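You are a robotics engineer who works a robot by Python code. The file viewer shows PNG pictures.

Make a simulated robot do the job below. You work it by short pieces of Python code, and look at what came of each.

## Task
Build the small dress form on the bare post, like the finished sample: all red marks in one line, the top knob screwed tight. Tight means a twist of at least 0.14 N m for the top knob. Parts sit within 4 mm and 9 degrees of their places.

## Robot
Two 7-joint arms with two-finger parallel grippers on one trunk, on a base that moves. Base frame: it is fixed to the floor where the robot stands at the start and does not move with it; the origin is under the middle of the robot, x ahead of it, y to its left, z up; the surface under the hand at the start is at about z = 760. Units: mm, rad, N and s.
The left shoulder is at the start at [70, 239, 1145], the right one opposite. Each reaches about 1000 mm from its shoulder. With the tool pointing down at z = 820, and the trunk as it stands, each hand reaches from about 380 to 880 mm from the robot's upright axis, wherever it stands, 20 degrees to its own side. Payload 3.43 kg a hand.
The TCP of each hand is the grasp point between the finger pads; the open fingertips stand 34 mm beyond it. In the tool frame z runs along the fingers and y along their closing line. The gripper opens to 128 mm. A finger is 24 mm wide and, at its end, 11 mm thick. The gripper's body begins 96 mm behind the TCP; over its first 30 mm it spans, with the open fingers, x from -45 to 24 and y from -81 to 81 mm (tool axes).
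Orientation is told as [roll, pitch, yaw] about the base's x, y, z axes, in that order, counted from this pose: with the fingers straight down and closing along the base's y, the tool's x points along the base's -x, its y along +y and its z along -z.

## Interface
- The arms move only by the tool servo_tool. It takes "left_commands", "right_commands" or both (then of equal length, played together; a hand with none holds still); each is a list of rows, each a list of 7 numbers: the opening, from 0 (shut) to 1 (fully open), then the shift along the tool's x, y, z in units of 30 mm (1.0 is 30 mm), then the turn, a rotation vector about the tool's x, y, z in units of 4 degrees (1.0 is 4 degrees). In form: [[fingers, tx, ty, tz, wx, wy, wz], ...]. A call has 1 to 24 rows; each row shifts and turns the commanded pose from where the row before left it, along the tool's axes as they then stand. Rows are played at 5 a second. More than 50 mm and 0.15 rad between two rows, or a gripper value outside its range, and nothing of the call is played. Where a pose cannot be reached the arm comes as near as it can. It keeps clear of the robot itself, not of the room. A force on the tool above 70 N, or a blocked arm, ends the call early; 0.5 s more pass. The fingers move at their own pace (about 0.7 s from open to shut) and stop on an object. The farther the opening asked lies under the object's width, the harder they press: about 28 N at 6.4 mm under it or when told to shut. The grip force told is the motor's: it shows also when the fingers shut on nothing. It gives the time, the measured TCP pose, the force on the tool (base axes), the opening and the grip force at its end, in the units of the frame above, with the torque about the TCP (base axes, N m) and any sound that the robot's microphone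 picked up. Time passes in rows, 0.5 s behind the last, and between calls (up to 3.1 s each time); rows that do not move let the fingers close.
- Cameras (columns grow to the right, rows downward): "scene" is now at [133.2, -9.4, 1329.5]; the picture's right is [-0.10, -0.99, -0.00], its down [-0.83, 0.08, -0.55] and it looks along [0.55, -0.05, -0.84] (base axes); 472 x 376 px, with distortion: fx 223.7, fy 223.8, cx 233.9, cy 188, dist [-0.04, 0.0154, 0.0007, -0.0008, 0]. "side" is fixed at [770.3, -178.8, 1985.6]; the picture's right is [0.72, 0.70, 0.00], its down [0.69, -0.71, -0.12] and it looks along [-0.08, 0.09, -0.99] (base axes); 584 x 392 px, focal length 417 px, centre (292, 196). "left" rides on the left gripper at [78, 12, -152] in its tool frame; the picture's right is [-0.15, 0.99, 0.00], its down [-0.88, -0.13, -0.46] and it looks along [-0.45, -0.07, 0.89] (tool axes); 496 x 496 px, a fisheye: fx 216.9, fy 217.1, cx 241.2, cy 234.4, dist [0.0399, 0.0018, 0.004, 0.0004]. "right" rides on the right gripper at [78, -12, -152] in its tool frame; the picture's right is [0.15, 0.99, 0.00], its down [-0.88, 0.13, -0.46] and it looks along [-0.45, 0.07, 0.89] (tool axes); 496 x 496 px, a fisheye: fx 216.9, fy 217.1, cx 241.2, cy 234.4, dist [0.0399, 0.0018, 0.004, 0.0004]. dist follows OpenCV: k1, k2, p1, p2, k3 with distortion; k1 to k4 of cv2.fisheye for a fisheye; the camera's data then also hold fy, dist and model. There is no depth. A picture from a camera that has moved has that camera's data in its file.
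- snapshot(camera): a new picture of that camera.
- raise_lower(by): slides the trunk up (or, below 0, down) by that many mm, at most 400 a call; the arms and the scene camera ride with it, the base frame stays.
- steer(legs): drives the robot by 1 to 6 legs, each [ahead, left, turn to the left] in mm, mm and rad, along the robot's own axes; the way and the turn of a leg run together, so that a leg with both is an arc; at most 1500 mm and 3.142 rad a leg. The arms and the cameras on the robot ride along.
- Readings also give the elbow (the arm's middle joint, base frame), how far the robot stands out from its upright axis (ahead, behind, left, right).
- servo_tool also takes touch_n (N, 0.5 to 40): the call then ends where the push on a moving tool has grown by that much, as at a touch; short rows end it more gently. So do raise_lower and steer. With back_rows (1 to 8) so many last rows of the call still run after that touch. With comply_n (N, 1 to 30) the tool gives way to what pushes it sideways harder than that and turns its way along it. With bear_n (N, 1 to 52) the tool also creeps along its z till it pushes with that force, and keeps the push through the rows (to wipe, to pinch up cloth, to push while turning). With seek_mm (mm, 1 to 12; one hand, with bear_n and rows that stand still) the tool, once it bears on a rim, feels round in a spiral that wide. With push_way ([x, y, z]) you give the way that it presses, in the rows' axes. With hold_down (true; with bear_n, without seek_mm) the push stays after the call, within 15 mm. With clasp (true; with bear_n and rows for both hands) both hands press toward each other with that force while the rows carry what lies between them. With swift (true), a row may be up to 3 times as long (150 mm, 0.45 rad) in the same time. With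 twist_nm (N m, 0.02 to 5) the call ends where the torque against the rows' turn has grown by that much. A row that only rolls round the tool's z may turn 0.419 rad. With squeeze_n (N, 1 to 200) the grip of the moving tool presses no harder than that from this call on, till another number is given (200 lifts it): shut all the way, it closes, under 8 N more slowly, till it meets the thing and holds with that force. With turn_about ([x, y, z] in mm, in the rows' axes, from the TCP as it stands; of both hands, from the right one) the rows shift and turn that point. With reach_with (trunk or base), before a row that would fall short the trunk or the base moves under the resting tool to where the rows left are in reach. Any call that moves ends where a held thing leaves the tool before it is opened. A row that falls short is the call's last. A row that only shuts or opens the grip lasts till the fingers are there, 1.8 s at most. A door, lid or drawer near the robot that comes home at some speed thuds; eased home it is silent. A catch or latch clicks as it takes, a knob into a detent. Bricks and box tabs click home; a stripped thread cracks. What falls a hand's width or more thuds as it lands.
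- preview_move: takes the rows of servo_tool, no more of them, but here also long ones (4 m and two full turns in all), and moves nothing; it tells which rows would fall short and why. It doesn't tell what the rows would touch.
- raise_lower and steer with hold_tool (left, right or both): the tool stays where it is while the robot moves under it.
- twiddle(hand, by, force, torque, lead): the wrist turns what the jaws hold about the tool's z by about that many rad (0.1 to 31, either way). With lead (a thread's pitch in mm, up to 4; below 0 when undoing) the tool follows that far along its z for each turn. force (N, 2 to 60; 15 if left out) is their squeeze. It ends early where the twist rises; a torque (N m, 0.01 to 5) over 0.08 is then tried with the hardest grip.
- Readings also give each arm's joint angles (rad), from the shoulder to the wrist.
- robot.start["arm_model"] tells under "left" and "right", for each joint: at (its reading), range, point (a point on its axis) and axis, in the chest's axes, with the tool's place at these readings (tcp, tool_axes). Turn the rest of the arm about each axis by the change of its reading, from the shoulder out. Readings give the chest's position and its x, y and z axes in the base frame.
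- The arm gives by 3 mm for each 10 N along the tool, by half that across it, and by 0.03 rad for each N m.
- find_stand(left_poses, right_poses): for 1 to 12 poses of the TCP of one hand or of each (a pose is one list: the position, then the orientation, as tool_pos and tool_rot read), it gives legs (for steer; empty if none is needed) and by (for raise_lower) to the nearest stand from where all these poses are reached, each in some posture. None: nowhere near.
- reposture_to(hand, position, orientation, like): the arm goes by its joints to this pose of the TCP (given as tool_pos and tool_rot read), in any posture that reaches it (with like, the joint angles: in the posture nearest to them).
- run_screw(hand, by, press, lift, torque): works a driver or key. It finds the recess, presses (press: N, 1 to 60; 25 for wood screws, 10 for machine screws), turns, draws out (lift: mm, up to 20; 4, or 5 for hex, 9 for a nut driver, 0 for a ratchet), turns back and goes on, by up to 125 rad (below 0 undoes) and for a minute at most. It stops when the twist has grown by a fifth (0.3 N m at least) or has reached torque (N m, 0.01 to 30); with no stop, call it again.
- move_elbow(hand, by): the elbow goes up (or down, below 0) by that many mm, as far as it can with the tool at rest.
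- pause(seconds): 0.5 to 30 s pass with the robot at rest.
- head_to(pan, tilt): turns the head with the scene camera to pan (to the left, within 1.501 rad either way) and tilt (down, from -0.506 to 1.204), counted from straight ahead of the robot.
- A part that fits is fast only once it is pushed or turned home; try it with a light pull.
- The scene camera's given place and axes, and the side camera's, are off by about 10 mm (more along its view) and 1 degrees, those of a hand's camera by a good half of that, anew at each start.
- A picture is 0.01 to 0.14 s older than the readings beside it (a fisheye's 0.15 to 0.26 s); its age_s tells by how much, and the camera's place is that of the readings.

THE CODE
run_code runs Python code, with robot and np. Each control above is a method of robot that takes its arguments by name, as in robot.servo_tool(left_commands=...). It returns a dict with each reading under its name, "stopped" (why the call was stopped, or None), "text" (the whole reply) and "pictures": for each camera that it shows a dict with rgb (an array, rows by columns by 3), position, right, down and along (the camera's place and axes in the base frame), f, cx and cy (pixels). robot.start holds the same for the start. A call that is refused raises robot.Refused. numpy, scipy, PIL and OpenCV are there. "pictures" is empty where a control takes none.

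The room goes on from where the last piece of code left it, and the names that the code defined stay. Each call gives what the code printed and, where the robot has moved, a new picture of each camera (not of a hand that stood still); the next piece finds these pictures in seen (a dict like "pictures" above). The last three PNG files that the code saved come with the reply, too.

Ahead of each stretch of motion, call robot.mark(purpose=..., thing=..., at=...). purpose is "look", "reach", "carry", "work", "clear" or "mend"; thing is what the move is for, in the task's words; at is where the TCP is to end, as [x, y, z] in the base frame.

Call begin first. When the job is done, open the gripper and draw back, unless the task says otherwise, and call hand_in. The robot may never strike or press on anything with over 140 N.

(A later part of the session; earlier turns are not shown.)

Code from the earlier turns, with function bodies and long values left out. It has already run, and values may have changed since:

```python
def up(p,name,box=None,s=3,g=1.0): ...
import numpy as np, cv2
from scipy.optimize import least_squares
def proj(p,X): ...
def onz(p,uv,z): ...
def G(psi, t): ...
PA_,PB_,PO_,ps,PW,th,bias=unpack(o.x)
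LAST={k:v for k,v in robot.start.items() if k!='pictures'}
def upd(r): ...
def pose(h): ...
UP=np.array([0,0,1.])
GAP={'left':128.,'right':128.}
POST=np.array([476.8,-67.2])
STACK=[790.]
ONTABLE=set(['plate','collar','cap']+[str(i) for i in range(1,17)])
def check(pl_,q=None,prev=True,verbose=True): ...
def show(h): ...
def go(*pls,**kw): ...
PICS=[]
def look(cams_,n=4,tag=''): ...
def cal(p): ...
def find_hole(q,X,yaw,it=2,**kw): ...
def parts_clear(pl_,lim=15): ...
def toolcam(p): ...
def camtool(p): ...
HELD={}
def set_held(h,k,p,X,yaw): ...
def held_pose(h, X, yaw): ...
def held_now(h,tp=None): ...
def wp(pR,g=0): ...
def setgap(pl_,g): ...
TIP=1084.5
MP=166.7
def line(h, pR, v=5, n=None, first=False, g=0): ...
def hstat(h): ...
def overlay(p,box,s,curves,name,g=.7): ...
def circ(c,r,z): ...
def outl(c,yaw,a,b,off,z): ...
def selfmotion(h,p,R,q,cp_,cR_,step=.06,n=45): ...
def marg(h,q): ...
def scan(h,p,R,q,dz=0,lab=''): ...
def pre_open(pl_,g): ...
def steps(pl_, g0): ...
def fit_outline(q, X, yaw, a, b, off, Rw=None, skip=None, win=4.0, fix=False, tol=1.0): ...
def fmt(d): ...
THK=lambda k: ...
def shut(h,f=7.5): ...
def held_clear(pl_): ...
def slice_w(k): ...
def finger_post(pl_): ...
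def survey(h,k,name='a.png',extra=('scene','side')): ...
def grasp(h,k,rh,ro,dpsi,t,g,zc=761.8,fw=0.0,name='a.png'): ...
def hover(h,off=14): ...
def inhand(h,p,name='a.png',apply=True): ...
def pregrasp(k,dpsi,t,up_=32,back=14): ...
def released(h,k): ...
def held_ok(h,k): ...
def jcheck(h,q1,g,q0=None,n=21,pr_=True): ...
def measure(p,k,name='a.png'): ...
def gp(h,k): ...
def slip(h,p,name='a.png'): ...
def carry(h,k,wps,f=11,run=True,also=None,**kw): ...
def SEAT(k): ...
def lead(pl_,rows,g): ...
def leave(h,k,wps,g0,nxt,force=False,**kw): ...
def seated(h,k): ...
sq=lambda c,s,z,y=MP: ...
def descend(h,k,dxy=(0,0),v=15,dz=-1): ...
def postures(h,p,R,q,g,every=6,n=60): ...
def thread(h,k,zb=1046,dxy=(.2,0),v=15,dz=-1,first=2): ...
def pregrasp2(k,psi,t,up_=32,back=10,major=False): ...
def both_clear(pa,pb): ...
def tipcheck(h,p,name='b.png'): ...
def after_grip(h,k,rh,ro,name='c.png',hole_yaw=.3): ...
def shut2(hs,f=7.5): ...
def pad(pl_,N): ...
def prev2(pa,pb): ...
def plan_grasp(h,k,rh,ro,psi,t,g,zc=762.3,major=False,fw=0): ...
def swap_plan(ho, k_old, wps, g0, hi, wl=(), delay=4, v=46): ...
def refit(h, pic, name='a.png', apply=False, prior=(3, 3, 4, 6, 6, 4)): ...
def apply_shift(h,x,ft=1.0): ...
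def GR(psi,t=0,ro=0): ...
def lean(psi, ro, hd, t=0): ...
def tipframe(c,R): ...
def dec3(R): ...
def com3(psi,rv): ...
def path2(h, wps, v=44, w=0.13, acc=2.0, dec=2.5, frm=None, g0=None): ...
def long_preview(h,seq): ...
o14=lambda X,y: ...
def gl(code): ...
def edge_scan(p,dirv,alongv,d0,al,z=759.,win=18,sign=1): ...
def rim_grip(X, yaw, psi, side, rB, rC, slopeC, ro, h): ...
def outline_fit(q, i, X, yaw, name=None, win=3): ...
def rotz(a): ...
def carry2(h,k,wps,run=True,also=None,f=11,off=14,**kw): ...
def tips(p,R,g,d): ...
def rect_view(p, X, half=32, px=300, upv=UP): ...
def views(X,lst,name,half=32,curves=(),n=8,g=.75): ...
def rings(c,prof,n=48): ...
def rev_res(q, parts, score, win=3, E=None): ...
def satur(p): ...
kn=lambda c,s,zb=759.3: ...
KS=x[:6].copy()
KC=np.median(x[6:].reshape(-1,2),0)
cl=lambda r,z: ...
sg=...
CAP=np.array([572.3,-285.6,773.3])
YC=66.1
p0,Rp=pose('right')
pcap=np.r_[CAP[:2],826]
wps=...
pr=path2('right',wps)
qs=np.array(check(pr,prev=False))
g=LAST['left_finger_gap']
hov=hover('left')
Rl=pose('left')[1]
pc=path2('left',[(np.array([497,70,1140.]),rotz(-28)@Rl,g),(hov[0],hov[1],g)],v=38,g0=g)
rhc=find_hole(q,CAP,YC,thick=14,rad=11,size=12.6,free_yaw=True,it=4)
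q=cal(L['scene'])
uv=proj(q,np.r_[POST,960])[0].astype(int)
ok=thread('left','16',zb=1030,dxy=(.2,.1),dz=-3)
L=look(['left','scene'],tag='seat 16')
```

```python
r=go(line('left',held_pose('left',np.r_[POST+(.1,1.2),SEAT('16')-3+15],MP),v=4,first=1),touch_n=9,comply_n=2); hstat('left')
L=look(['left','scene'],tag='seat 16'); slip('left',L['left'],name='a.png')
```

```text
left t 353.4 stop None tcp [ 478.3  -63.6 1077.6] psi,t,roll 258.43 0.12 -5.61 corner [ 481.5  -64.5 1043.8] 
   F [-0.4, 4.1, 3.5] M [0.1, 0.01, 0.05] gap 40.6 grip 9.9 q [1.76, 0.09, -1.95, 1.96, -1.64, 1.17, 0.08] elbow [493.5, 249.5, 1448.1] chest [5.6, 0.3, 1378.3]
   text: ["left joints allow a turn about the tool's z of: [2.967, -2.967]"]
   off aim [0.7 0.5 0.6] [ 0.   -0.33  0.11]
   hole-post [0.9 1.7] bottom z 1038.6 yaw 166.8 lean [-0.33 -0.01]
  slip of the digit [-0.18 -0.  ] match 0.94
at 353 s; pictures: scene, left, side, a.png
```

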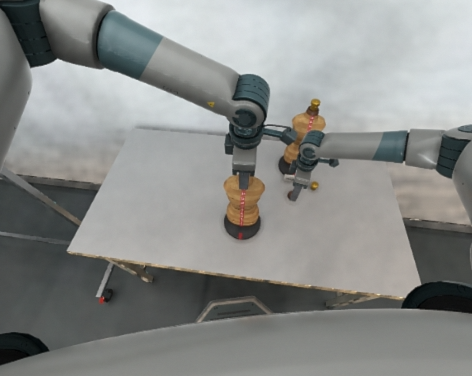

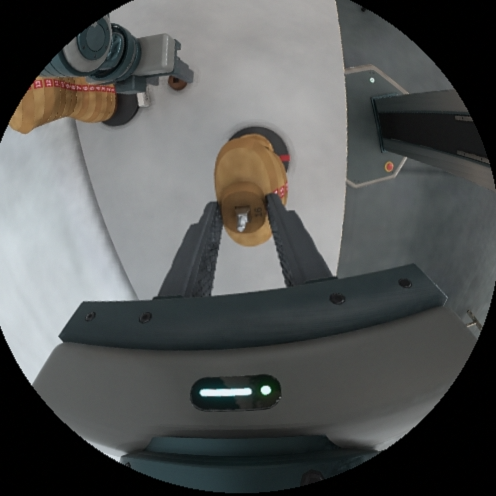

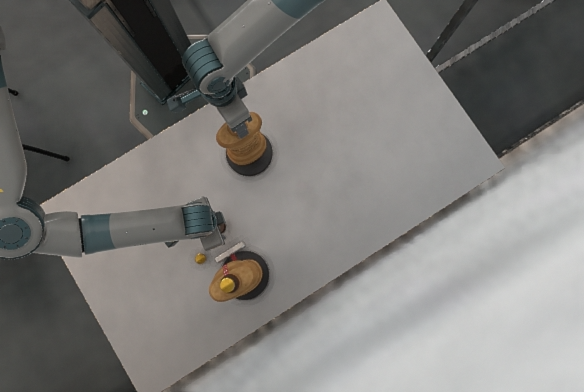

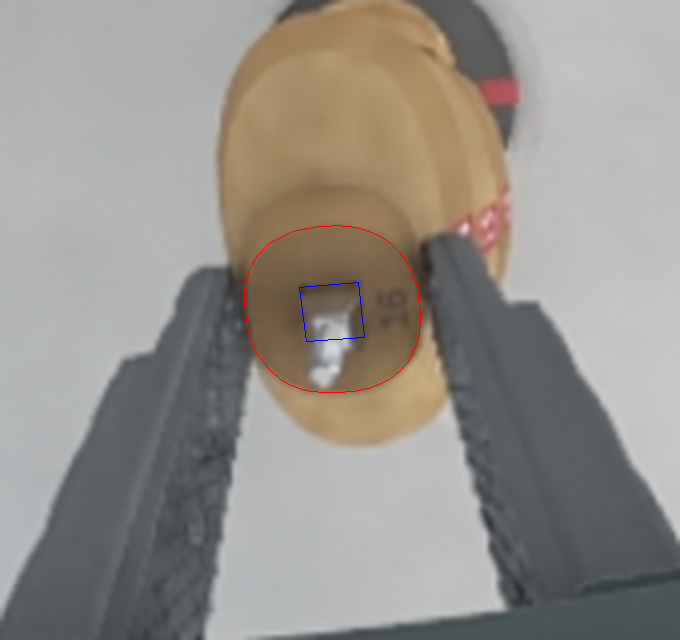

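```python
p0,Rp=pose('left'); GAP['left']=62; H16=HELD.pop('left'); STACK[0]=SEAT('16')+15
pl=path2('left',[(p0+np.array([-1,4,26]),Rp,62),(p0+np.array([18,90,48]),lean(260,3,167),62),(np.array([540,230,1130.]),G(265,0),62)],v=40); setgap(pl,62); pre_open(pl,62); check(pl,prev=False); finger_post(pl)
Lr=look(['right'],n=6,tag='pre cap'); q=cal(Lr['right']); rhc=find_hole(q,CAP,YC,thick=14,rad=11,size=12.6,free_yaw=True,it=4); print(fmt(rhc))
cen=rhc['X']+(pose('right')[0]-camtool(Lr['right'])[0])*.6; cen[2]=763.3
pr=setgap(path2('right',[(cen+UP*34,G(246,0),61.7)],v=10,g0=61.7),61.7); lead(pr,[[61.7/128,0,0,0,0,0,0]]*(len(pl['rows'])-len(pr['rows'])),61.7); check(pr,prev=False)
if prev2(pl,pr):
    robot.mark(purpose='reach',thing='brown cap',at=[float(v) for v in cen+UP*34])
    r=go(pl,pr)
    if not r['stopped'] and np.linalg.norm(pose('right')[0]-cen-UP*34)<4:
        shut('right'); ONTABLE.discard('cap')
        L=look(['right','scene','side'],n=8,tag='grip cap'); q=cal(L['right']); rh=find_hole(q,rhc['X'],YC,thick=14,rad=11,size=12.6,free_yaw=True,it=4); print(fmt(rh))
        uv=proj(q,rh['X'])[0].astype(int); overlay(q,(uv[0]-50,uv[1]-50,uv[0]+50,uv[1]+40),8,[(circ(rh['X'][:2],18,773.3),(255,0,0)),(circ(rh['X'][:2],20,759.3),(0,0,255))],'b.png')
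        q=cal(L['scene']); uv=proj(q,np.r_[POST,960])[0].astype(int)
        overlay(q,(uv[0]-40,uv[1]-50,uv[0]+40,uv[1]+40),10,[(outl(POST,MP,PA_[16],PB_[16],PO_[16],SEAT('16')+15),(255,0,0)),(circ(POST,3,TIP),(0,0,255))],'c.png')
```

```text
left rows 11 ikerr 0.0001 q [1.88, 0.76, -2.03, 2.02, -1.47, 1.26, -0.47] | close: {'fing-post': (22, 0), 'fing-stack': (-16, 0)}
[(22, -16), (23, -1), (30, 22), (57, 31), (92, 52), (129, 85), (167, 121), (206, 158), (242, 196), (260, 222), (268, 233)]
{'X': [572.75, -285.25, 773.3], 'yaw': 65.96, 'size': 12.6, 'sig': 0.77, 'rel': 0.06, 'n': 355}
right rows 11 ikerr 0.0001 q [1.07, 0.71, -1.74, 1.48, 1.19, -1.06, -0.25] | close: {'fing-sample': (42, 0), 'fing-table': (1, 10), 'body-sample': (12, 10), 'arm-sample': (42, 10)}
  preview both: every row is in reach
left t 358.0 stop None tcp [ 541.8  229.9 1128.5] psi,t,roll 264.97 -0.23 0.0 corner [ 541.8  230.3 1094.5] 
   F [0.0, -0.2, -1.2] M [0.0, -0.02, -0.01] gap 61.7 grip 0.0 q [1.87, 0.78, -2.02, 2.03, -1.48, 1.26, -0.47] elbow [386.7, 519.4, 1461.2] chest [6.9, 0.2, 1377.8]
   text: ["left joints allow a turn about the tool's z of: [2.443, -3.491]", "right joints allow a turn about the tool's z of: [4.363, -2.793]"]
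   off aim [ 1.8 -0.1 -1.5] [-0.23  0.02 -0.03]
right t 358.0 stop None tcp [ 572.6 -283.8  798. ] psi,t,roll 245.95 0.0 -0.17 corner [ 572.7 -283.8  764. ] 
   F [0.7, -0.3, -0.3] M [0.01, -0.01, -0.01] gap 61.7 grip 0.1 q [1.07, 0.72, -1.74, 1.5, 1.18, -1.06, -0.22] elbow [369.2, -496.6, 1209.5] chest [6.9, 0.2, 1377.8]
   text: ["left joints allow a turn about the tool's z of: [2.443, -3.491]", "right joints allow a turn about the tool's z of: [4.363, -2.793]"]
   off aim [-0.5  1.8  0.7] [-0.07 -0.16 -0.05]
right t 360.7 stop None tcp [ 572.8 -285.3  796.6] psi,t,roll 245.95 -0.0 0.11 corner [ 572.7 -285.3  762.6] 
   F [0.4, 0.4, 0.0] M [-0.02, 0.0, 0.0] gap 40.3 grip 6.0 q [1.07, 0.72, -1.74, 1.5, 1.18, -1.07, -0.23] elbow [369.2, -496.6, 1209.5] chest [6.9, 0.2, 1377.8]
   text: ["right joints allow a turn about the tool's z of: [4.363, -2.793]"]
{'X': [571.25, -286.15, 773.3], 'yaw': 66.36, 'size': 12.6, 'sig': 0.76, 'rel': 0.09, 'n': 449}
at 361 s; pictures: scene, right, left, side, b.png, c.png
```

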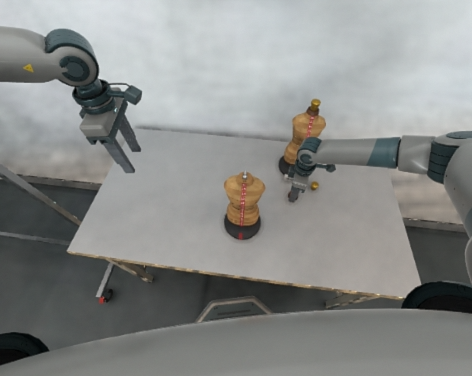

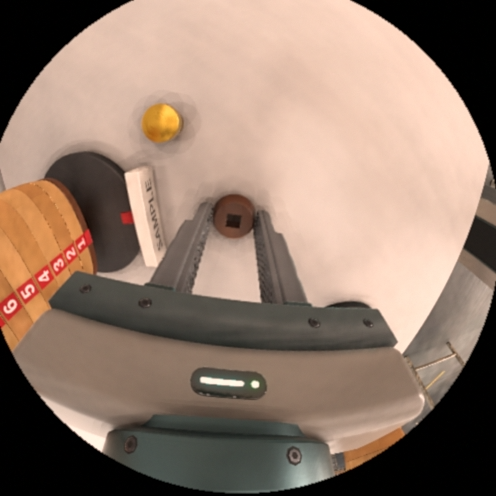

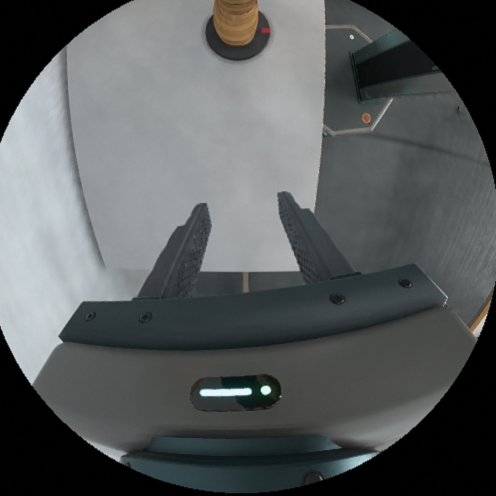

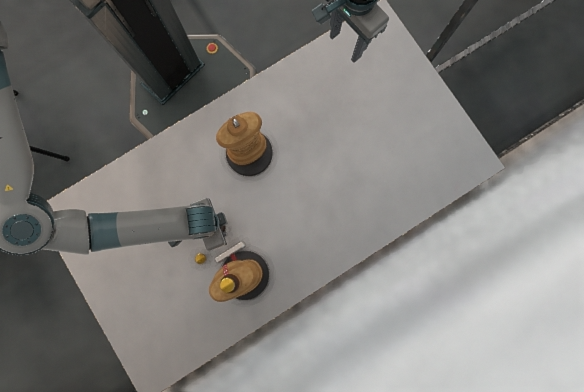

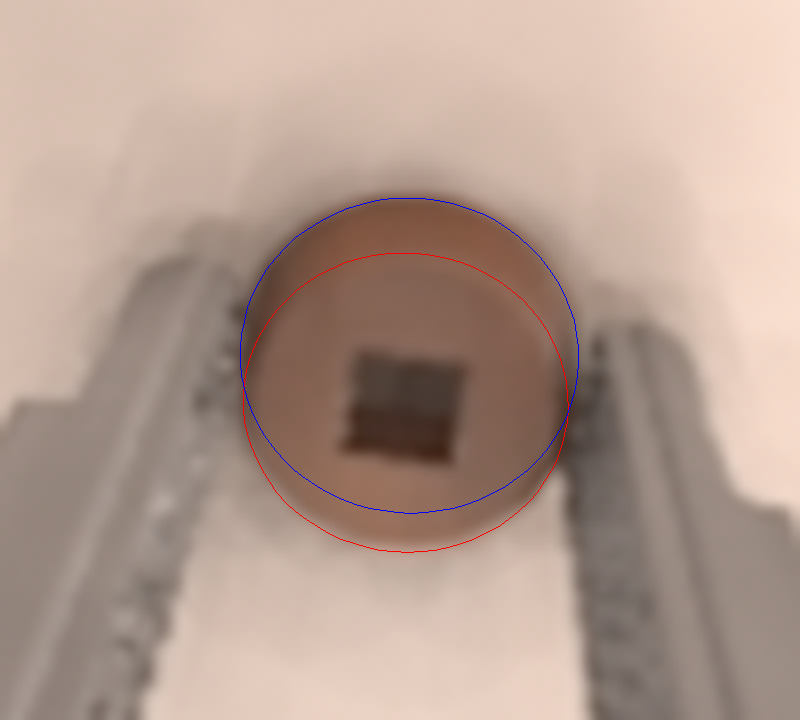

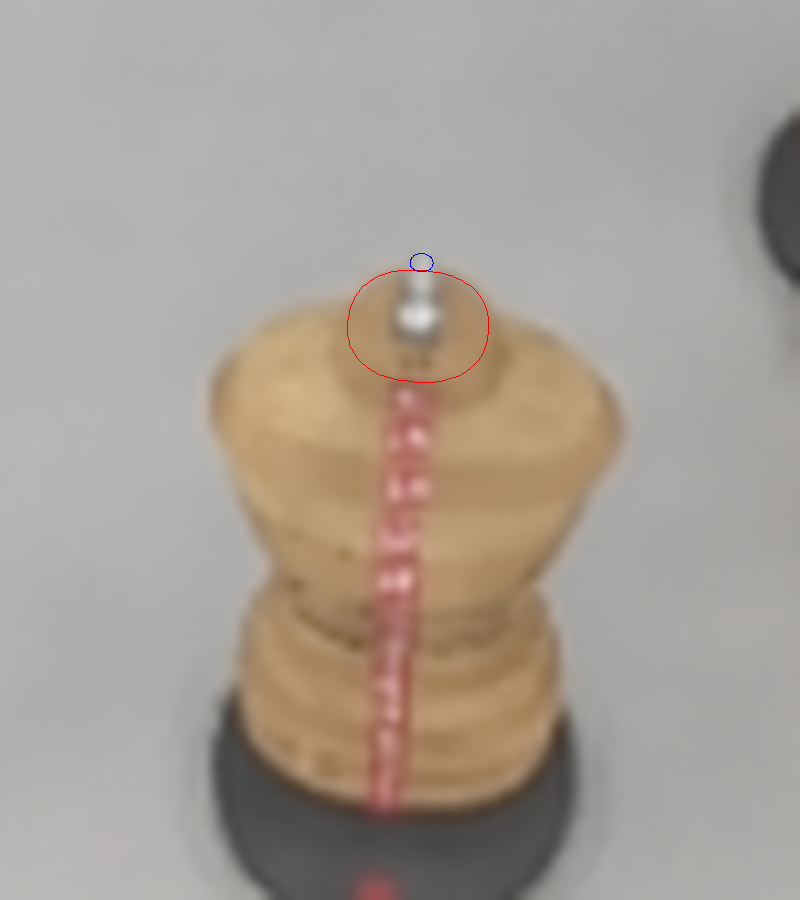

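```python
set_held('right','cap',L['right'],rh['X'],rh['yaw']+90-.2); HELD['right']['ab']=(20,20,0); HELD['right']['th']=15.; print(HELD['right']['X'].round(2),dec3(hover('right')[1]))
Lc=L
wr=[((560,-281,850),1),((512,-240,1050),6),((490,-150,1139),9)]
L=carry2('right','cap',wr,f=10)
if L:
    H=HELD['right']; sq=np.array([[1,1,0],[1,-1,0],[-1,-1,0],[-1,1,0],[1,1,0]])*6.3
    overlay(toolcam(L['right']),(185,170,285,265),8,[(H['X']+circ((0,0),18,0)@H['R'].T,(255,0,0)),(H['X']+circ((0,0),20,-14)@H['R'].T,(0,160,0)),(H['X']+sq@H['R'].T,(0,0,255))],'a.png')
```

```text
[ 0.83 -0.51 24.76] (np.float64(-103.43456216550766), array([0.00012491, 0.00141519]))
right rows 13 ikerr 0.0 q [1.55, 0.47, -1.56, 2.11, 1.56, -1.58, 0.3] | close: {'fing-sample': (57, 0), 'fing-table': (17, 0), 'body-sample': (16, 0), 'arm-sample': (47, 0), 'fing-stack': (48, 11), 'fing-post': (21, 11)}
  held near: {'table': (12, 0), 'post': (10, 12)}
  parts near: {}
  preview: every row is in reach | min |q6| 1.09 margin 0.36
right t 363.8 stop None tcp [ 478.1  -64.  1138.7] psi,t,roll 256.72 -0.06 -0.06 corner [ 478.2  -63.9 1104.7] 
   F [0.0, 0.3, -0.3] M [-0.01, -0.01, 0.0] gap 40.1 grip 8.5 q [1.57, 0.46, -1.57, 2.12, 1.56, -1.57, 0.31] elbow [468.1, -401.7, 1377.3] chest [6.7, 1.7, 1376.0]
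   text: ["right joints allow a turn about the tool's z of: [2.618, -3.316]"]
   off aim [-1.5  0.4  0.4] [-0.08 -0.12  0.15]
   hole-post [-1.5  0.3] bottom z 1098.9 yaw 166.9 lean [-0.12  0.08]
at 364 s; pictures: scene, right, side, a.png
```

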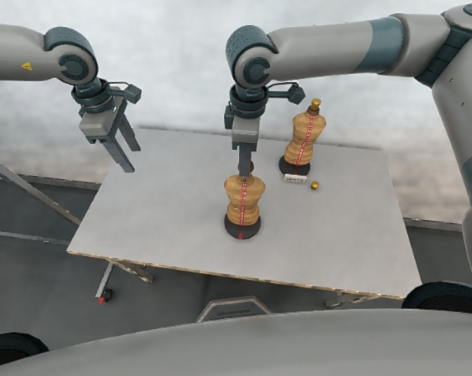

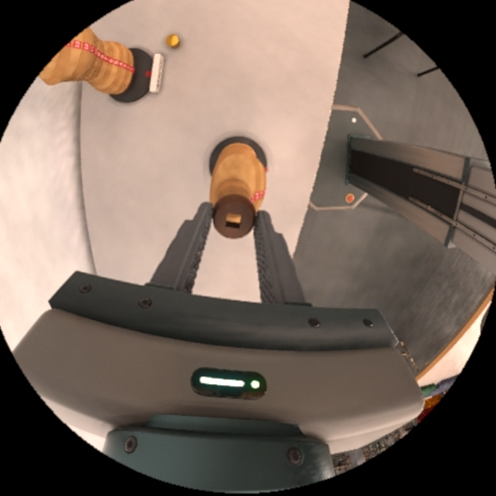

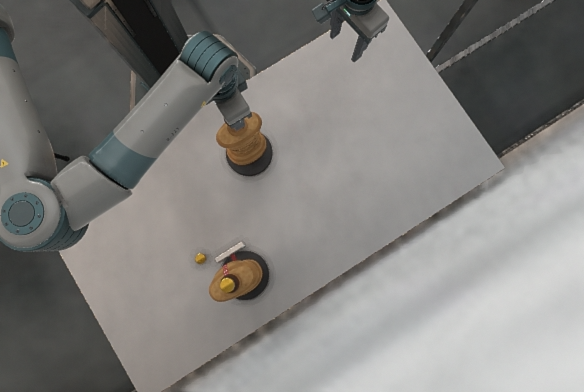

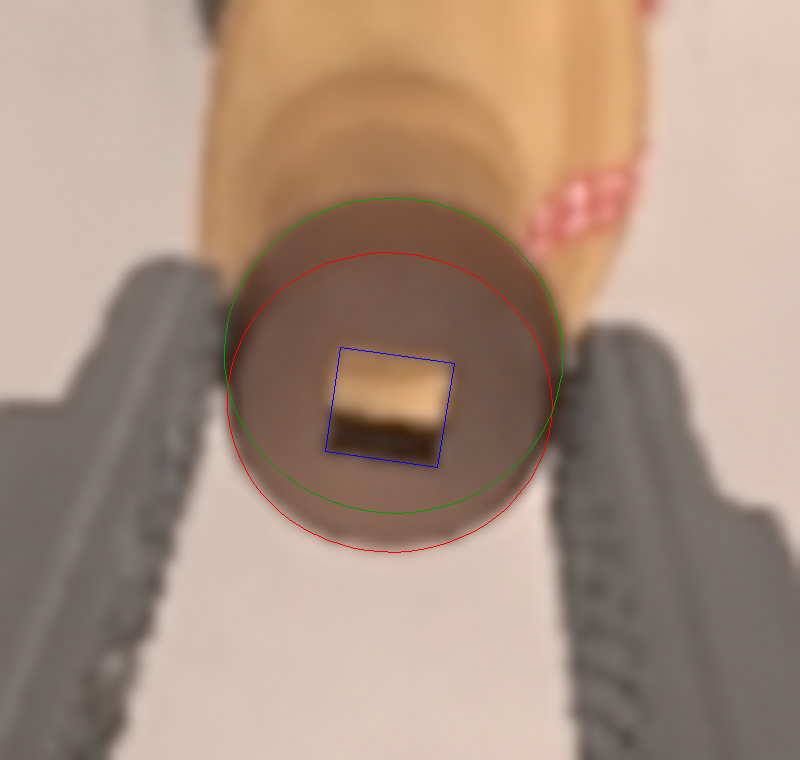

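```python
r=go(line('right',held_pose('right',np.r_[POST+(.5,.6),SEAT(17)-4+15],MP),v=4.5,first=2),touch_n=8,comply_n=2); hstat('right')
L=look(['right','scene','side'],n=8,tag='seat cap')
overlay(toolcam(L['right']),(185,170,285,265),8,[(H['X']+circ((0,0),18,0)@H['R'].T,(255,0,0)),(H['X']+circ((0,0),20,-14)@H['R'].T,(0,160,0)),(H['X']+sq@H['R'].T,(0,0,255))],'a.png')
```

```text
right t 367.1 stop stopped in row 11 (right hand): the force on the tool changed by as much as was asked; the commanded pose now lies on the row's line, as far along as the tool got tcp [ 481.   -62.  1094.1] psi,t,roll 256.66 0.06 -0.06 corner [ 481.   -62.1 1060.1] 
   F [-0.6, -0.4, 0.4] M [0.01, -0.02, 0.02] gap 40.1 grip 8.2 q [1.5, 0.46, -1.61, 2.1, 1.47, -1.54, 0.3] elbow [467.4, -401.7, 1348.4] chest [6.7, 1.9, 1375.8]
   text: ["right joints allow a turn about the tool's z of: [2.793, -3.316]", "stopped in row 11 (right hand): the force on the tool changed by as much as was asked; the commanded pose now lies on the row's line, as far along as the tool got"]
   off aim [0.9 1.8 2.3] [ 0.04 -0.15  0.1 ]
   hole-post [1.4 2.4] bottom z 1054.3 yaw 166.8 lean [-0.15 -0.04]
at 367 s; pictures: scene, right, side, a.png
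```

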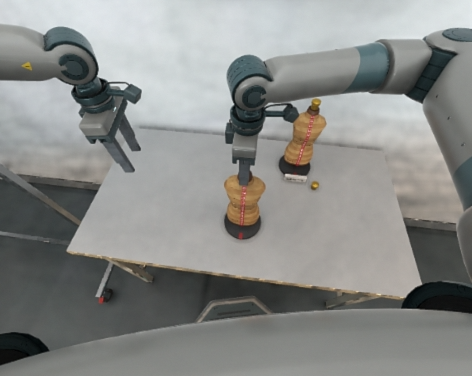

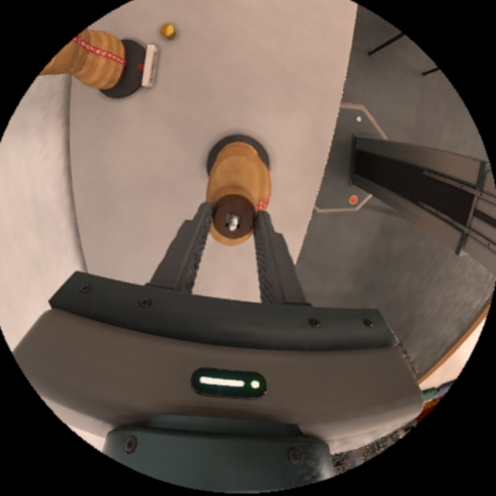

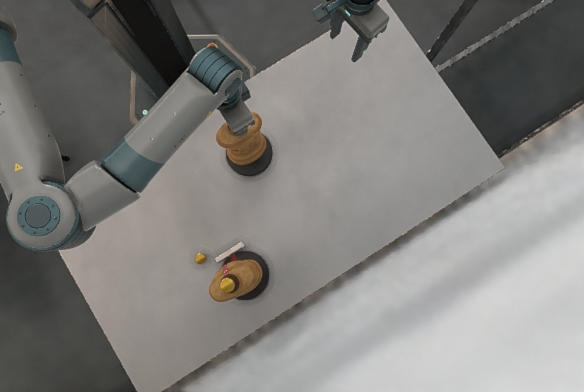

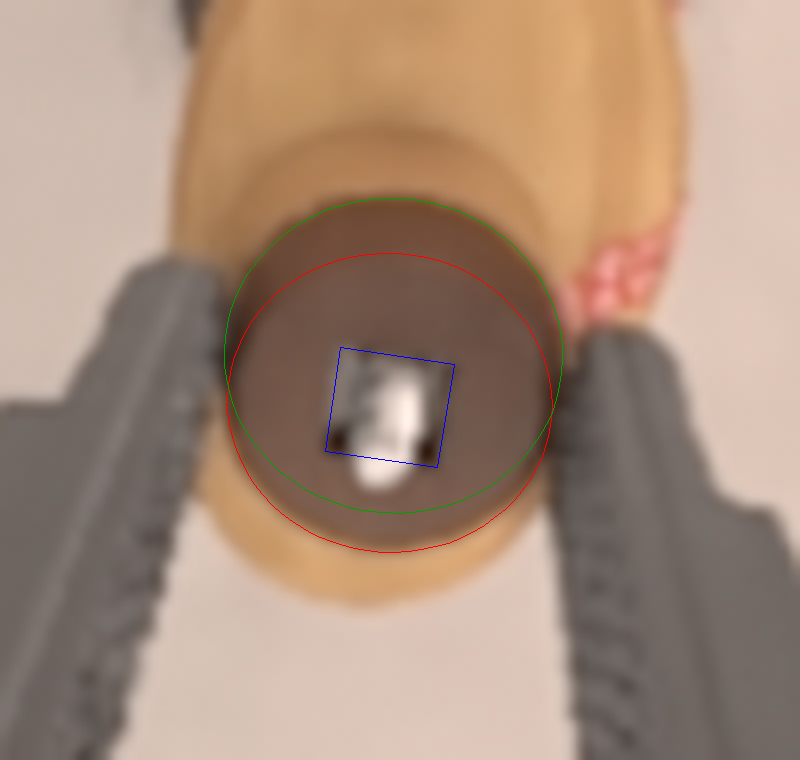

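```python
AX=held_now('right')[0][:2].copy(); print('axis',AX.round(2),'by camera data',held_now('right',camtool(L['right']))[0].round(1)); CAPTOP=held_now('right')[0][2]
for p in (Lr['right'],Lc['right']):
    q=cal(p); c=KC.copy()
    for it in range(4):
        E=rev_res(q,kn(c,KS),satur(p),win=3.5); c=least_squares(lambda y:np.concatenate([np.sum((proj(q,P[idx])-U)*nn,1) if len(idx) else [] for P,(idx,U,nn) in zip(kn(y,KS),E)]),c,loss='soft_l1',f_scale=.4).x
    print('knob',c.round(1))
KC=c
p0,Rp=pose('right'); GAP['right']=60; Hc=HELD.pop('right'); STACK[0]=1070
pk=np.r_[KC,838]
pr=path2('right',[(p0+np.array([0,-4,24]),Rp,60),(p0+np.array([2,-90,30]),G(252,0),60),(np.array([575,-370,935.]),G(212,0),52),(pk,G(203,0),52)]); steps(pr,60); pre_open(pr,60); qs=np.array(check(pr,prev=False)); finger_post(pr)
if robot.preview_move(right_commands=pr['rows'])['text']=='every row is in reach':
    robot.mark(purpose='reach',thing='top knob',at=[float(KC[0]),float(KC[1]),806.])
    r=go(pr)
    L=look(['right','scene','side','left'],n=8,tag='pre knob'); p=L['right']; q=cal(p)
    for it in range(4):
        E=rev_res(q,kn(c,KS),satur(p),win=3.5); c=least_squares(lambda y:np.concatenate([np.sum((proj(q,P[idx])-U)*nn,1) if len(idx) else [] for P,(idx,U,nn) in zip(kn(y,KS),E)]),c,loss='soft_l1',f_scale=.4).x
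    print('knob',c.round(1),camtool(p)[0].round(1))
    uv=proj(q,np.r_[c,775])[0].astype(int); overlay(q,(uv[0]-45,uv[1]-40,uv[0]+45,uv[1]+40),9,[(circ(c,KS[0],759.3),(0,0,255)),(circ(c,KS[3],759.3+KS[4]),(255,0,0))],'a.png')
    q=cal(L['scene']); uv=proj(q,np.r_[POST,960])[0].astype(int); up(L['scene'],'b.png',(uv[0]-40,uv[1]-95,uv[0]+100,uv[1]+45),7)
```

```text
axis [481.34 -62.91] by camera data [ 480.7  -64.2 1070.2]
knob [ 602.2 -381.8]
knob [ 601.3 -383. ]
right rows 15 ikerr 0.0001 q [1.12, 0.85, -1.68, 1.42, 1.32, -1.09, 0.25] | close: {'fing-post': (22, 0), 'fing-stack': (-10, 0), 'body-sample': (14, 14), 'arm-sample': (27, 14), 'fing-table': (42, 14), 'fing-sample': (60, 14)}
[(22, -10), (24, 7), (25, 18), (56, 20), (90, 41), (122, 71), (149, 99), (166, 128), (180, 133), (197, 147), (217, 166), (232, 182)]
right t 371.0 stop None tcp [ 601.1 -385.3  837.1] psi,t,roll 203.15 -0.06 0.06 corner [ 601.2 -385.2  803.1] 
   F [0.2, -0.5, -0.8] M [0.02, -0.02, -0.02] gap 52.2 grip 0.2 q [1.12, 0.85, -1.67, 1.43, 1.31, -1.09, 0.25] elbow [342.1, -541.4, 1239.8] chest [5.7, -1.1, 1375.8]
   text: ["right joints allow a turn about the tool's z of: [2.793, -3.142]"]
   off aim [-0.2 -2.3 -0.9] [0.03 0.08 0.15]
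knob [ 600.9 -383.5] [ 599.3 -386.4  836.3]
at 371 s; pictures: scene, right, side, a.png, b.png
```

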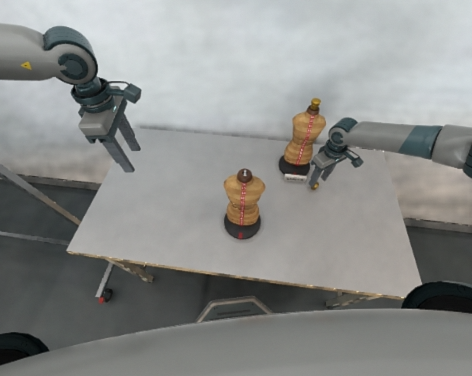

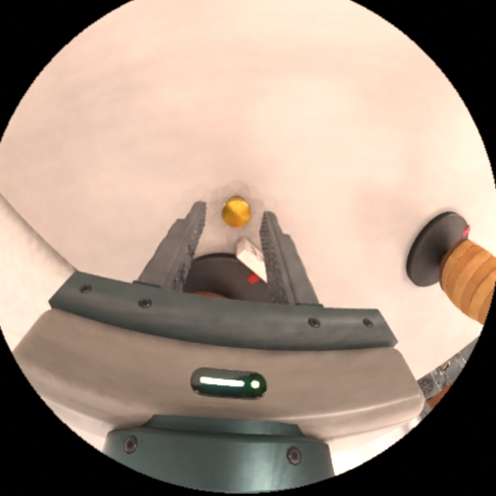

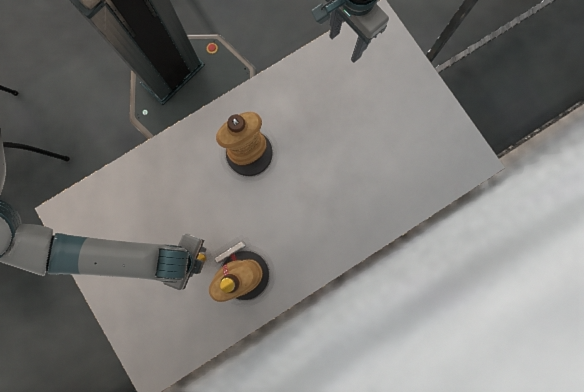

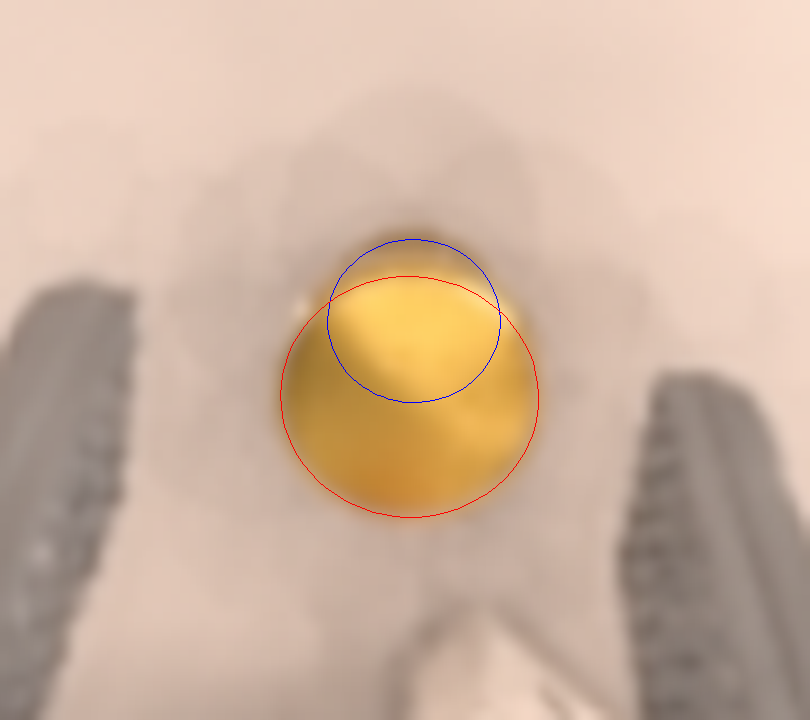

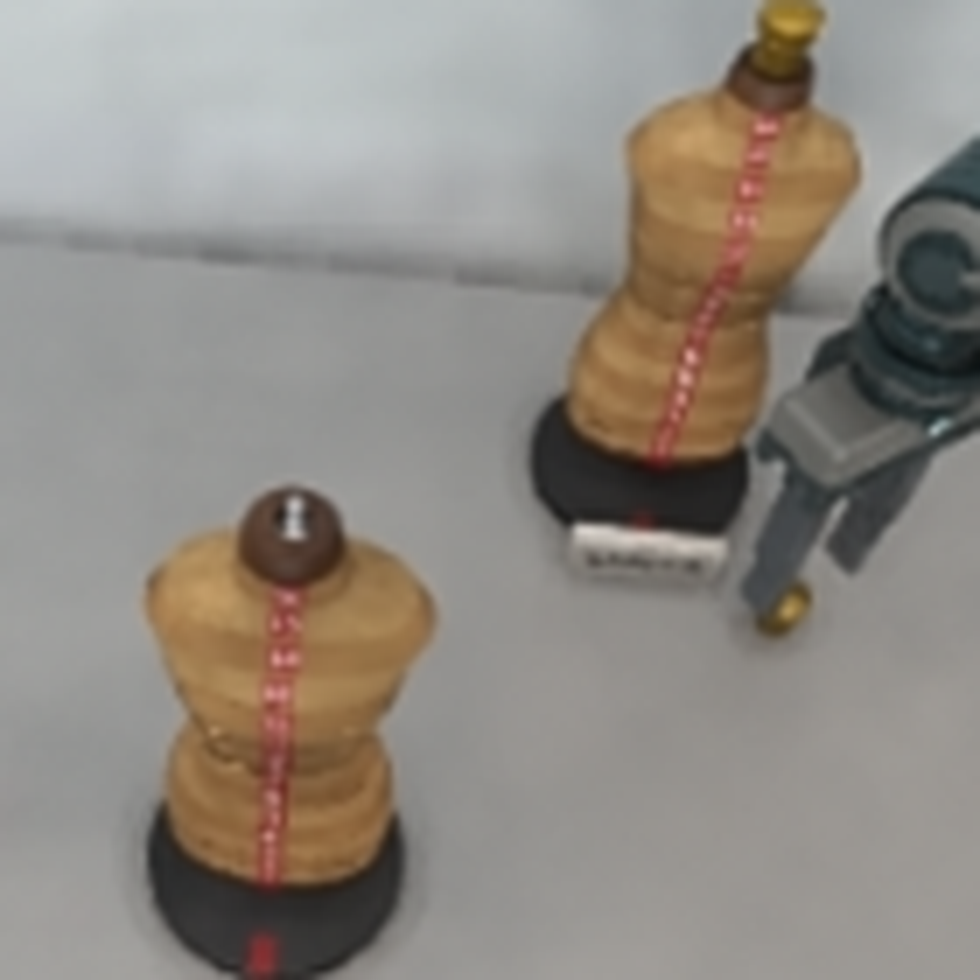

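```python
def knob_fit(p,c,zb=759.3):
    q=cal(p)
    for it in range(4):
        E=rev_res(q,kn(c,KS,zb),satur(p),win=3.5); c=least_squares(lambda y:np.concatenate([np.sum((proj(q,P[idx])-U)*nn,1)+y[2] if len(idx) else [] for P,(idx,U,nn) in zip(kn(y[:2],KS,zb),E)]),np.r_[c,0],loss='soft_l1',f_scale=.4).x[:2]
    return c
c=knob_fit(L['right'],c); c_,Rc=camtool(L['right']); off=(np.r_[c,780]-c_)@Rc; print(off.round(2))
p0,Rp=pose('right'); tg=p0+Rp@np.array([off[0],off[1]+.4,0]); tg[2]=804.5
pl=setgap(path2('right',[(np.r_[tg[:2],824],G(203,0),52.2),(tg,G(203,0),52.2)],v=11,g0=52.2),52.2); check(pl,prev=False)
r=go(pl)
L=look(['right'],n=8,tag='down knob'); c=knob_fit(L['right'],c); c_,Rc=camtool(L['right']); off=(np.r_[c,780]-c_)@Rc; print(c.round(1),off.round(2))
q=cal(L['right']); uv=proj(q,np.r_[c,775])[0].astype(int); overlay(q,(uv[0]-45,uv[1]-40,uv[0]+45,uv[1]+40),9,[(circ(c,KS[0],759.3),(0,0,255)),(circ(c,KS[3],759.3+KS[4]),(255,0,0))],'a.png')
```

```text
[-2.68  1.99 56.29]
right rows 5 ikerr 0.0 q [1.07, 0.8, -1.68, 1.33, 1.31, -1.04, 0.22] | close: {'fing-sample': (58, 1), 'fing-table': (8, 4), 'body-sample': (12, 1), 'arm-sample': (16, 4)}
right t 372.5 stop None tcp [ 604.4 -381.1  804.7] psi,t,roll 203.26 -0.06 0.06 corner [ 604.5 -381.   770.7] 
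   F [-0.3, -0.1, 0.7] M [-0.02, -0.01, 0.0] gap 52.2 grip 0.1 q [1.07, 0.8, -1.67, 1.35, 1.3, -1.05, 0.23] elbow [346.1, -524.5, 1218.2] chest [5.8, -1.0, 1375.8]
   text: ["right joints allow a turn about the tool's z of: [2.793, -3.142]"]
   off aim [1.8 0.9 0.2] [0.03 0.08 0.26]
[ 602.  -382.6] [ 1.31 -1.73 25.17]
at 372 s; pictures: scene, right, side, a.png
```

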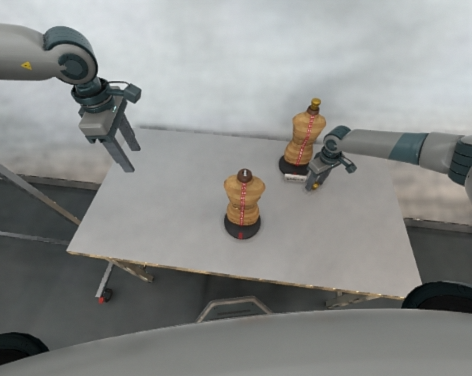

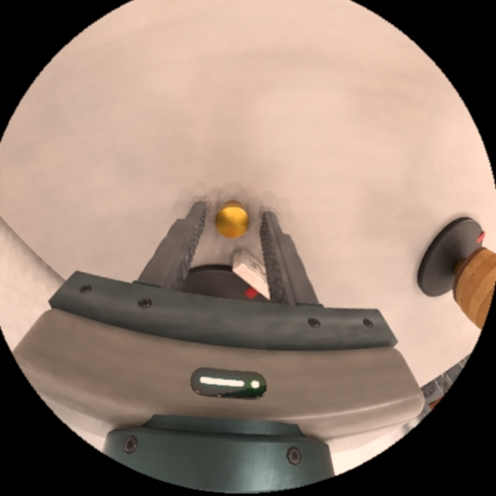

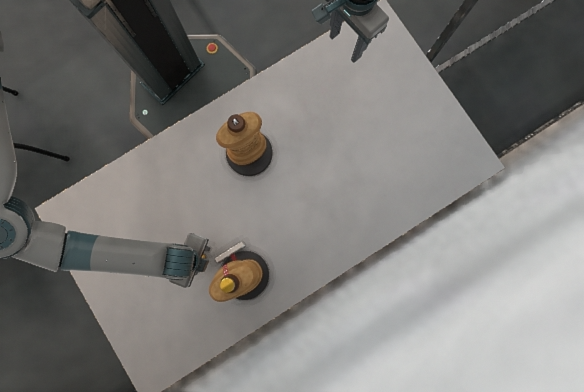

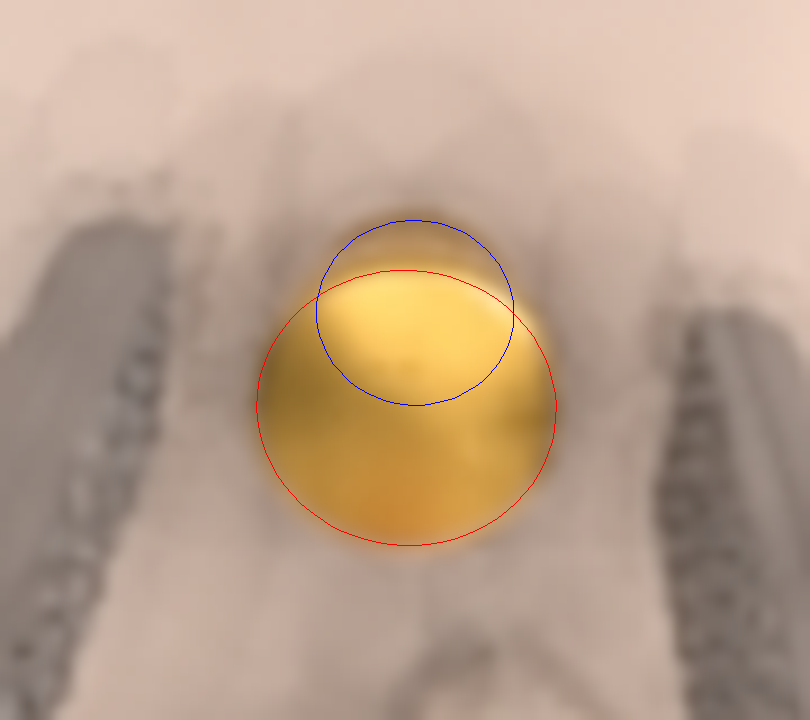

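```python
r=upd(robot.servo_tool(right_commands=[[0,1.2/30,-1.2/30,0,0,0,0],[0,0,0,0,0,0,0],[0,0,0,0,0,0,0]],squeeze_n=7.5)); GAP['right']=0; show('right')
L=look(['right'],n=8,tag='grip knob'); c=knob_fit(L['right'],c); c_,Rc=camtool(L['right']); off=(np.r_[c,759.3]-c_)@Rc; print(c.round(1),off.round(2),c_.round(1))
q=cal(L['right']); uv=proj(q,np.r_[c,775])[0].astype(int); overlay(q,(uv[0]-45,uv[1]-40,uv[0]+45,uv[1]+40),9,[(circ(c,KS[0],759.3),(0,0,255)),(circ(c,KS[3],759.3+KS[4]),(255,0,0))],'a.png')
Lk=L
```

```text
right t 373.7 stop None tcp [ 602.5 -383.   805.3] psi,t,roll 202.86 0.17 0.0 corner [ 602.2 -383.1  771.3] 
   F [0.0, 0.8, 0.1] M [0.0, -0.02, -0.03] gap 36.7 grip 0.0 q [1.06, 0.81, -1.67, 1.35, 1.3, -1.04, 0.24] elbow [347.5, -526.9, 1219.8] chest [5.7, -1.1, 1375.8]
   text: ["right joints allow a turn about the tool's z of: [2.793, -3.142]"]
[ 602.3 -381.9] [-0.86 -0.33 45.75] [ 601.3 -382.   805. ]
at 374 s; pictures: scene, right, side, a.png
```

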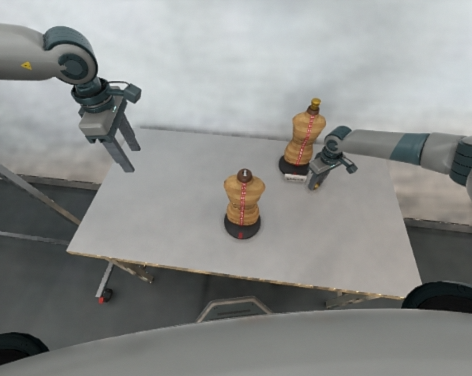

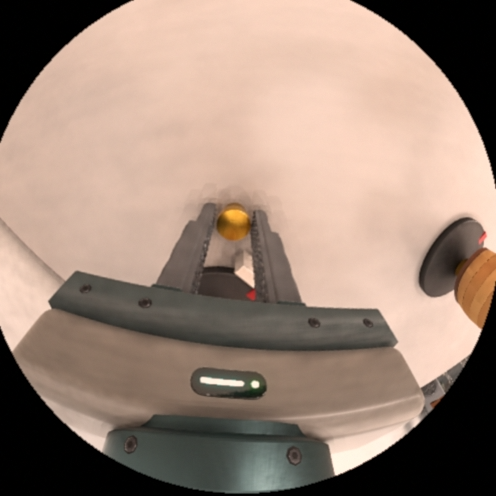

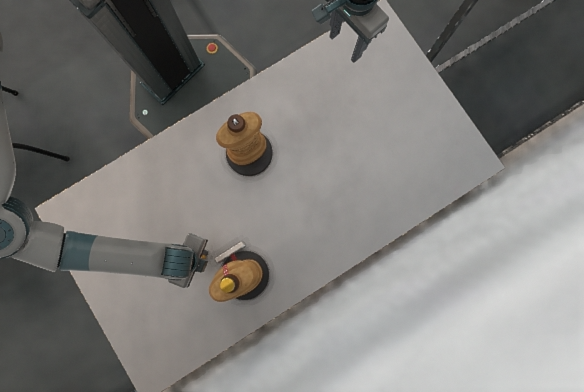

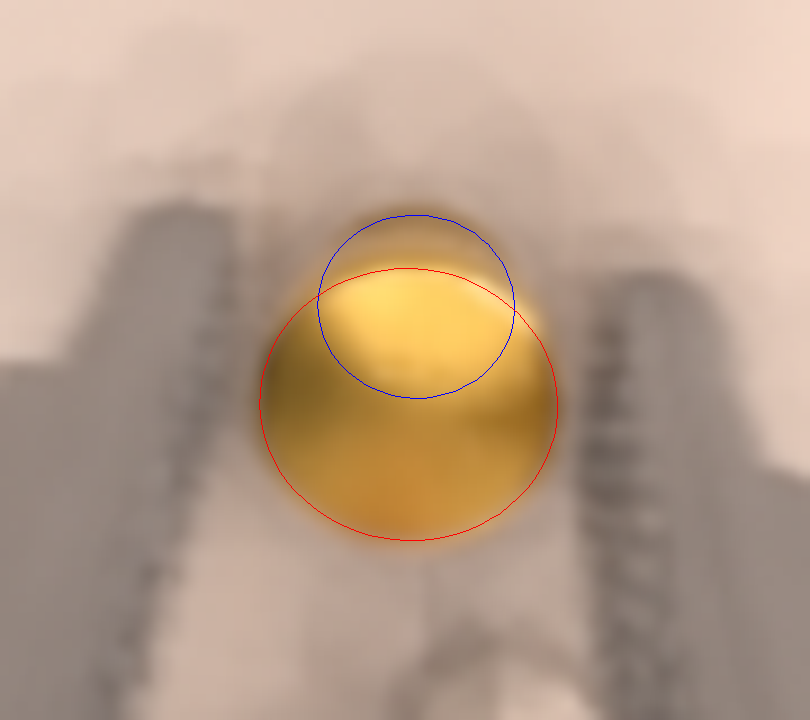

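```python
r=upd(robot.servo_tool(right_commands=[[0,0,0,0,0,0,0]],squeeze_n=7.5)); show('right')
L=look(['right'],n=8,tag='grip knob'); c=knob_fit(L['right'],c); c_,Rc=camtool(L['right']); off=(np.r_[c,759.3]-c_)@Rc; print(c.round(1),off.round(2),c_.round(1))
q=cal(L['right']); uv=proj(q,np.r_[c,775])[0].astype(int); overlay(q,(uv[0]-45,uv[1]-40,uv[0]+45,uv[1]+40),9,[(circ(c,KS[0],759.3),(0,0,255)),(circ(c,KS[3],759.3+KS[4]),(255,0,0))],'a.png')
Lk=L
```

```text
right t 374.5 stop None tcp [ 602.7 -382.8  805.1] psi,t,roll 202.86 0.17 0.11 corner [ 602.4 -382.9  771.1] 
   F [-0.3, 0.4, 0.6] M [0.01, -0.01, -0.01] gap 29.6 grip 5.3 q [1.06, 0.81, -1.67, 1.35, 1.3, -1.04, 0.23] elbow [349.3, -528.5, 1219.4] chest [5.7, -1.0, 1375.8]
   text: ["right joints allow a turn about the tool's z of: [2.793, -3.142]"]
[ 602.1 -382. ] [-0.51 -0.41 45.73] [ 601.5 -382.   805. ]
at 375 s; pictures: scene, side, a.png
```

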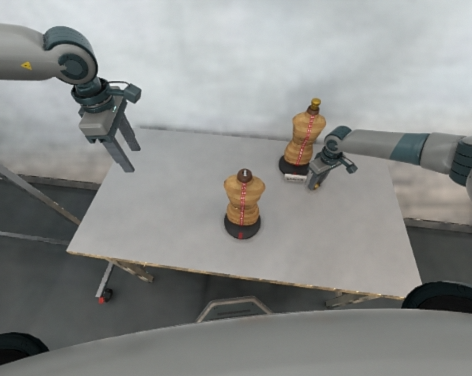

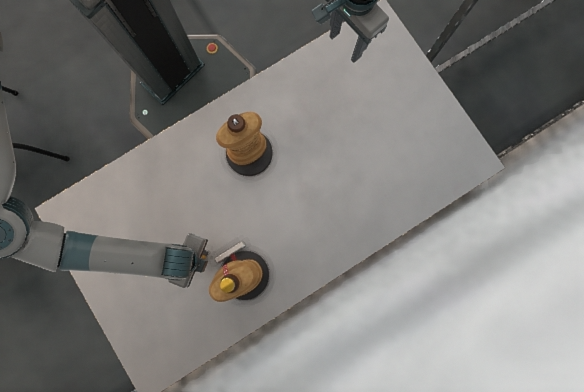

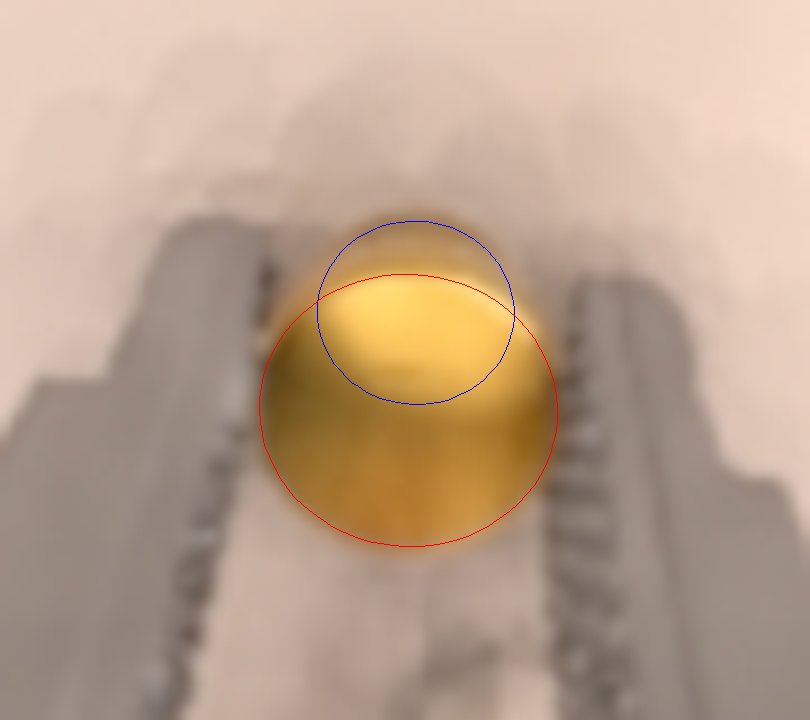

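```python
KX=np.array([-.5,0,45.7]); AX=np.array([480.7,-63.6]); g=29.6; GAP['right']=g; STACK[0]=1070
def knob_pose(xy,zb,psi): R=G(psi,0); return np.r_[xy,zb]-R@KX,R
p0,Rp=pose('right'); hv_=knob_pose(AX,TIP+22,345)
pc=path2('right',[(p0+np.array([-10,-4,45]),G(206,0),g),(np.array([520,-335,1020.]),G(250,0),g),(np.array([490,-190,1150.]),G(305,0),g),(hv_[0],hv_[1],g)],w=.14,g0=g); qs=np.array(check(pc,prev=False)); setgap(pc,0); print(len(pc['rows']),qs[-1].round(2))
if robot.preview_move(right_commands=pc['rows'])['text']=='every row is in reach':
    robot.mark(purpose='carry',thing='top knob',at=[float(v) for v in knob_pose(AX,1080,345)[0]])
    r=go(pc,squeeze_n=12)
    L=look(['right','scene','side','left'],n=8,tag='hover knob'); q=cal(L['right']); c_,Rc=camtool(L['right']); print(c_.round(1))
    kc=lambda r_,h_:c_+(KX+np.array([0,-.4,0])+circ((0,0),r_,0)-np.array([0,0,h_]))@Rc.T
    uv=proj(q,np.r_[AX,1085])[0].astype(int); overlay(q,(uv[0]-35,uv[1]-40,uv[0]+35,uv[1]+45),11,[(kc(KS[0],0),(0,0,255)),(kc(KS[3],KS[4]),(255,0,0)),(circ(AX,3,TIP),(0,200,0)),(circ(AX,18,1070),(0,200,0)),(circ(AX,20,1056),(0,200,200))],'a.png')
```

```text
right rows 21 ikerr 0.0001 q [1.6, 0.46, -1.57, 2.1, 1.6, -1.57, -1.25] | close: {'fing-table': (26, 0), 'body-sample': (17, 0), 'arm-sample': (23, 0), 'fing-stack': (47, 16), 'fing-post': (29, 18)}
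21 [ 1.6   0.46 -1.57  2.1   1.6  -1.57 -1.25]
right t 379.2 stop None tcp [ 481.8  -62.2 1152.6] psi,t,roll 345.07 0.11 -0.0 corner [ 482.   -62.3 1118.6] 
   F [-1.2, 1.2, -1.7] M [-0.01, 0.02, -0.01] gap 29.7 grip 10.1 q [1.62, 0.46, -1.58, 2.1, 1.61, -1.56, -1.24] elbow [467.9, -400.2, 1389.1] chest [5.4, 1.8, 1372.4]
   text: ["right joints allow a turn about the tool's z of: [4.189, -1.745]"]
   off aim [0.6 1.5 0.4] [0.03 0.11 0.07]
[ 480.7  -61.6 1151.3]
at 379 s; pictures: scene, right, side, a.png
```

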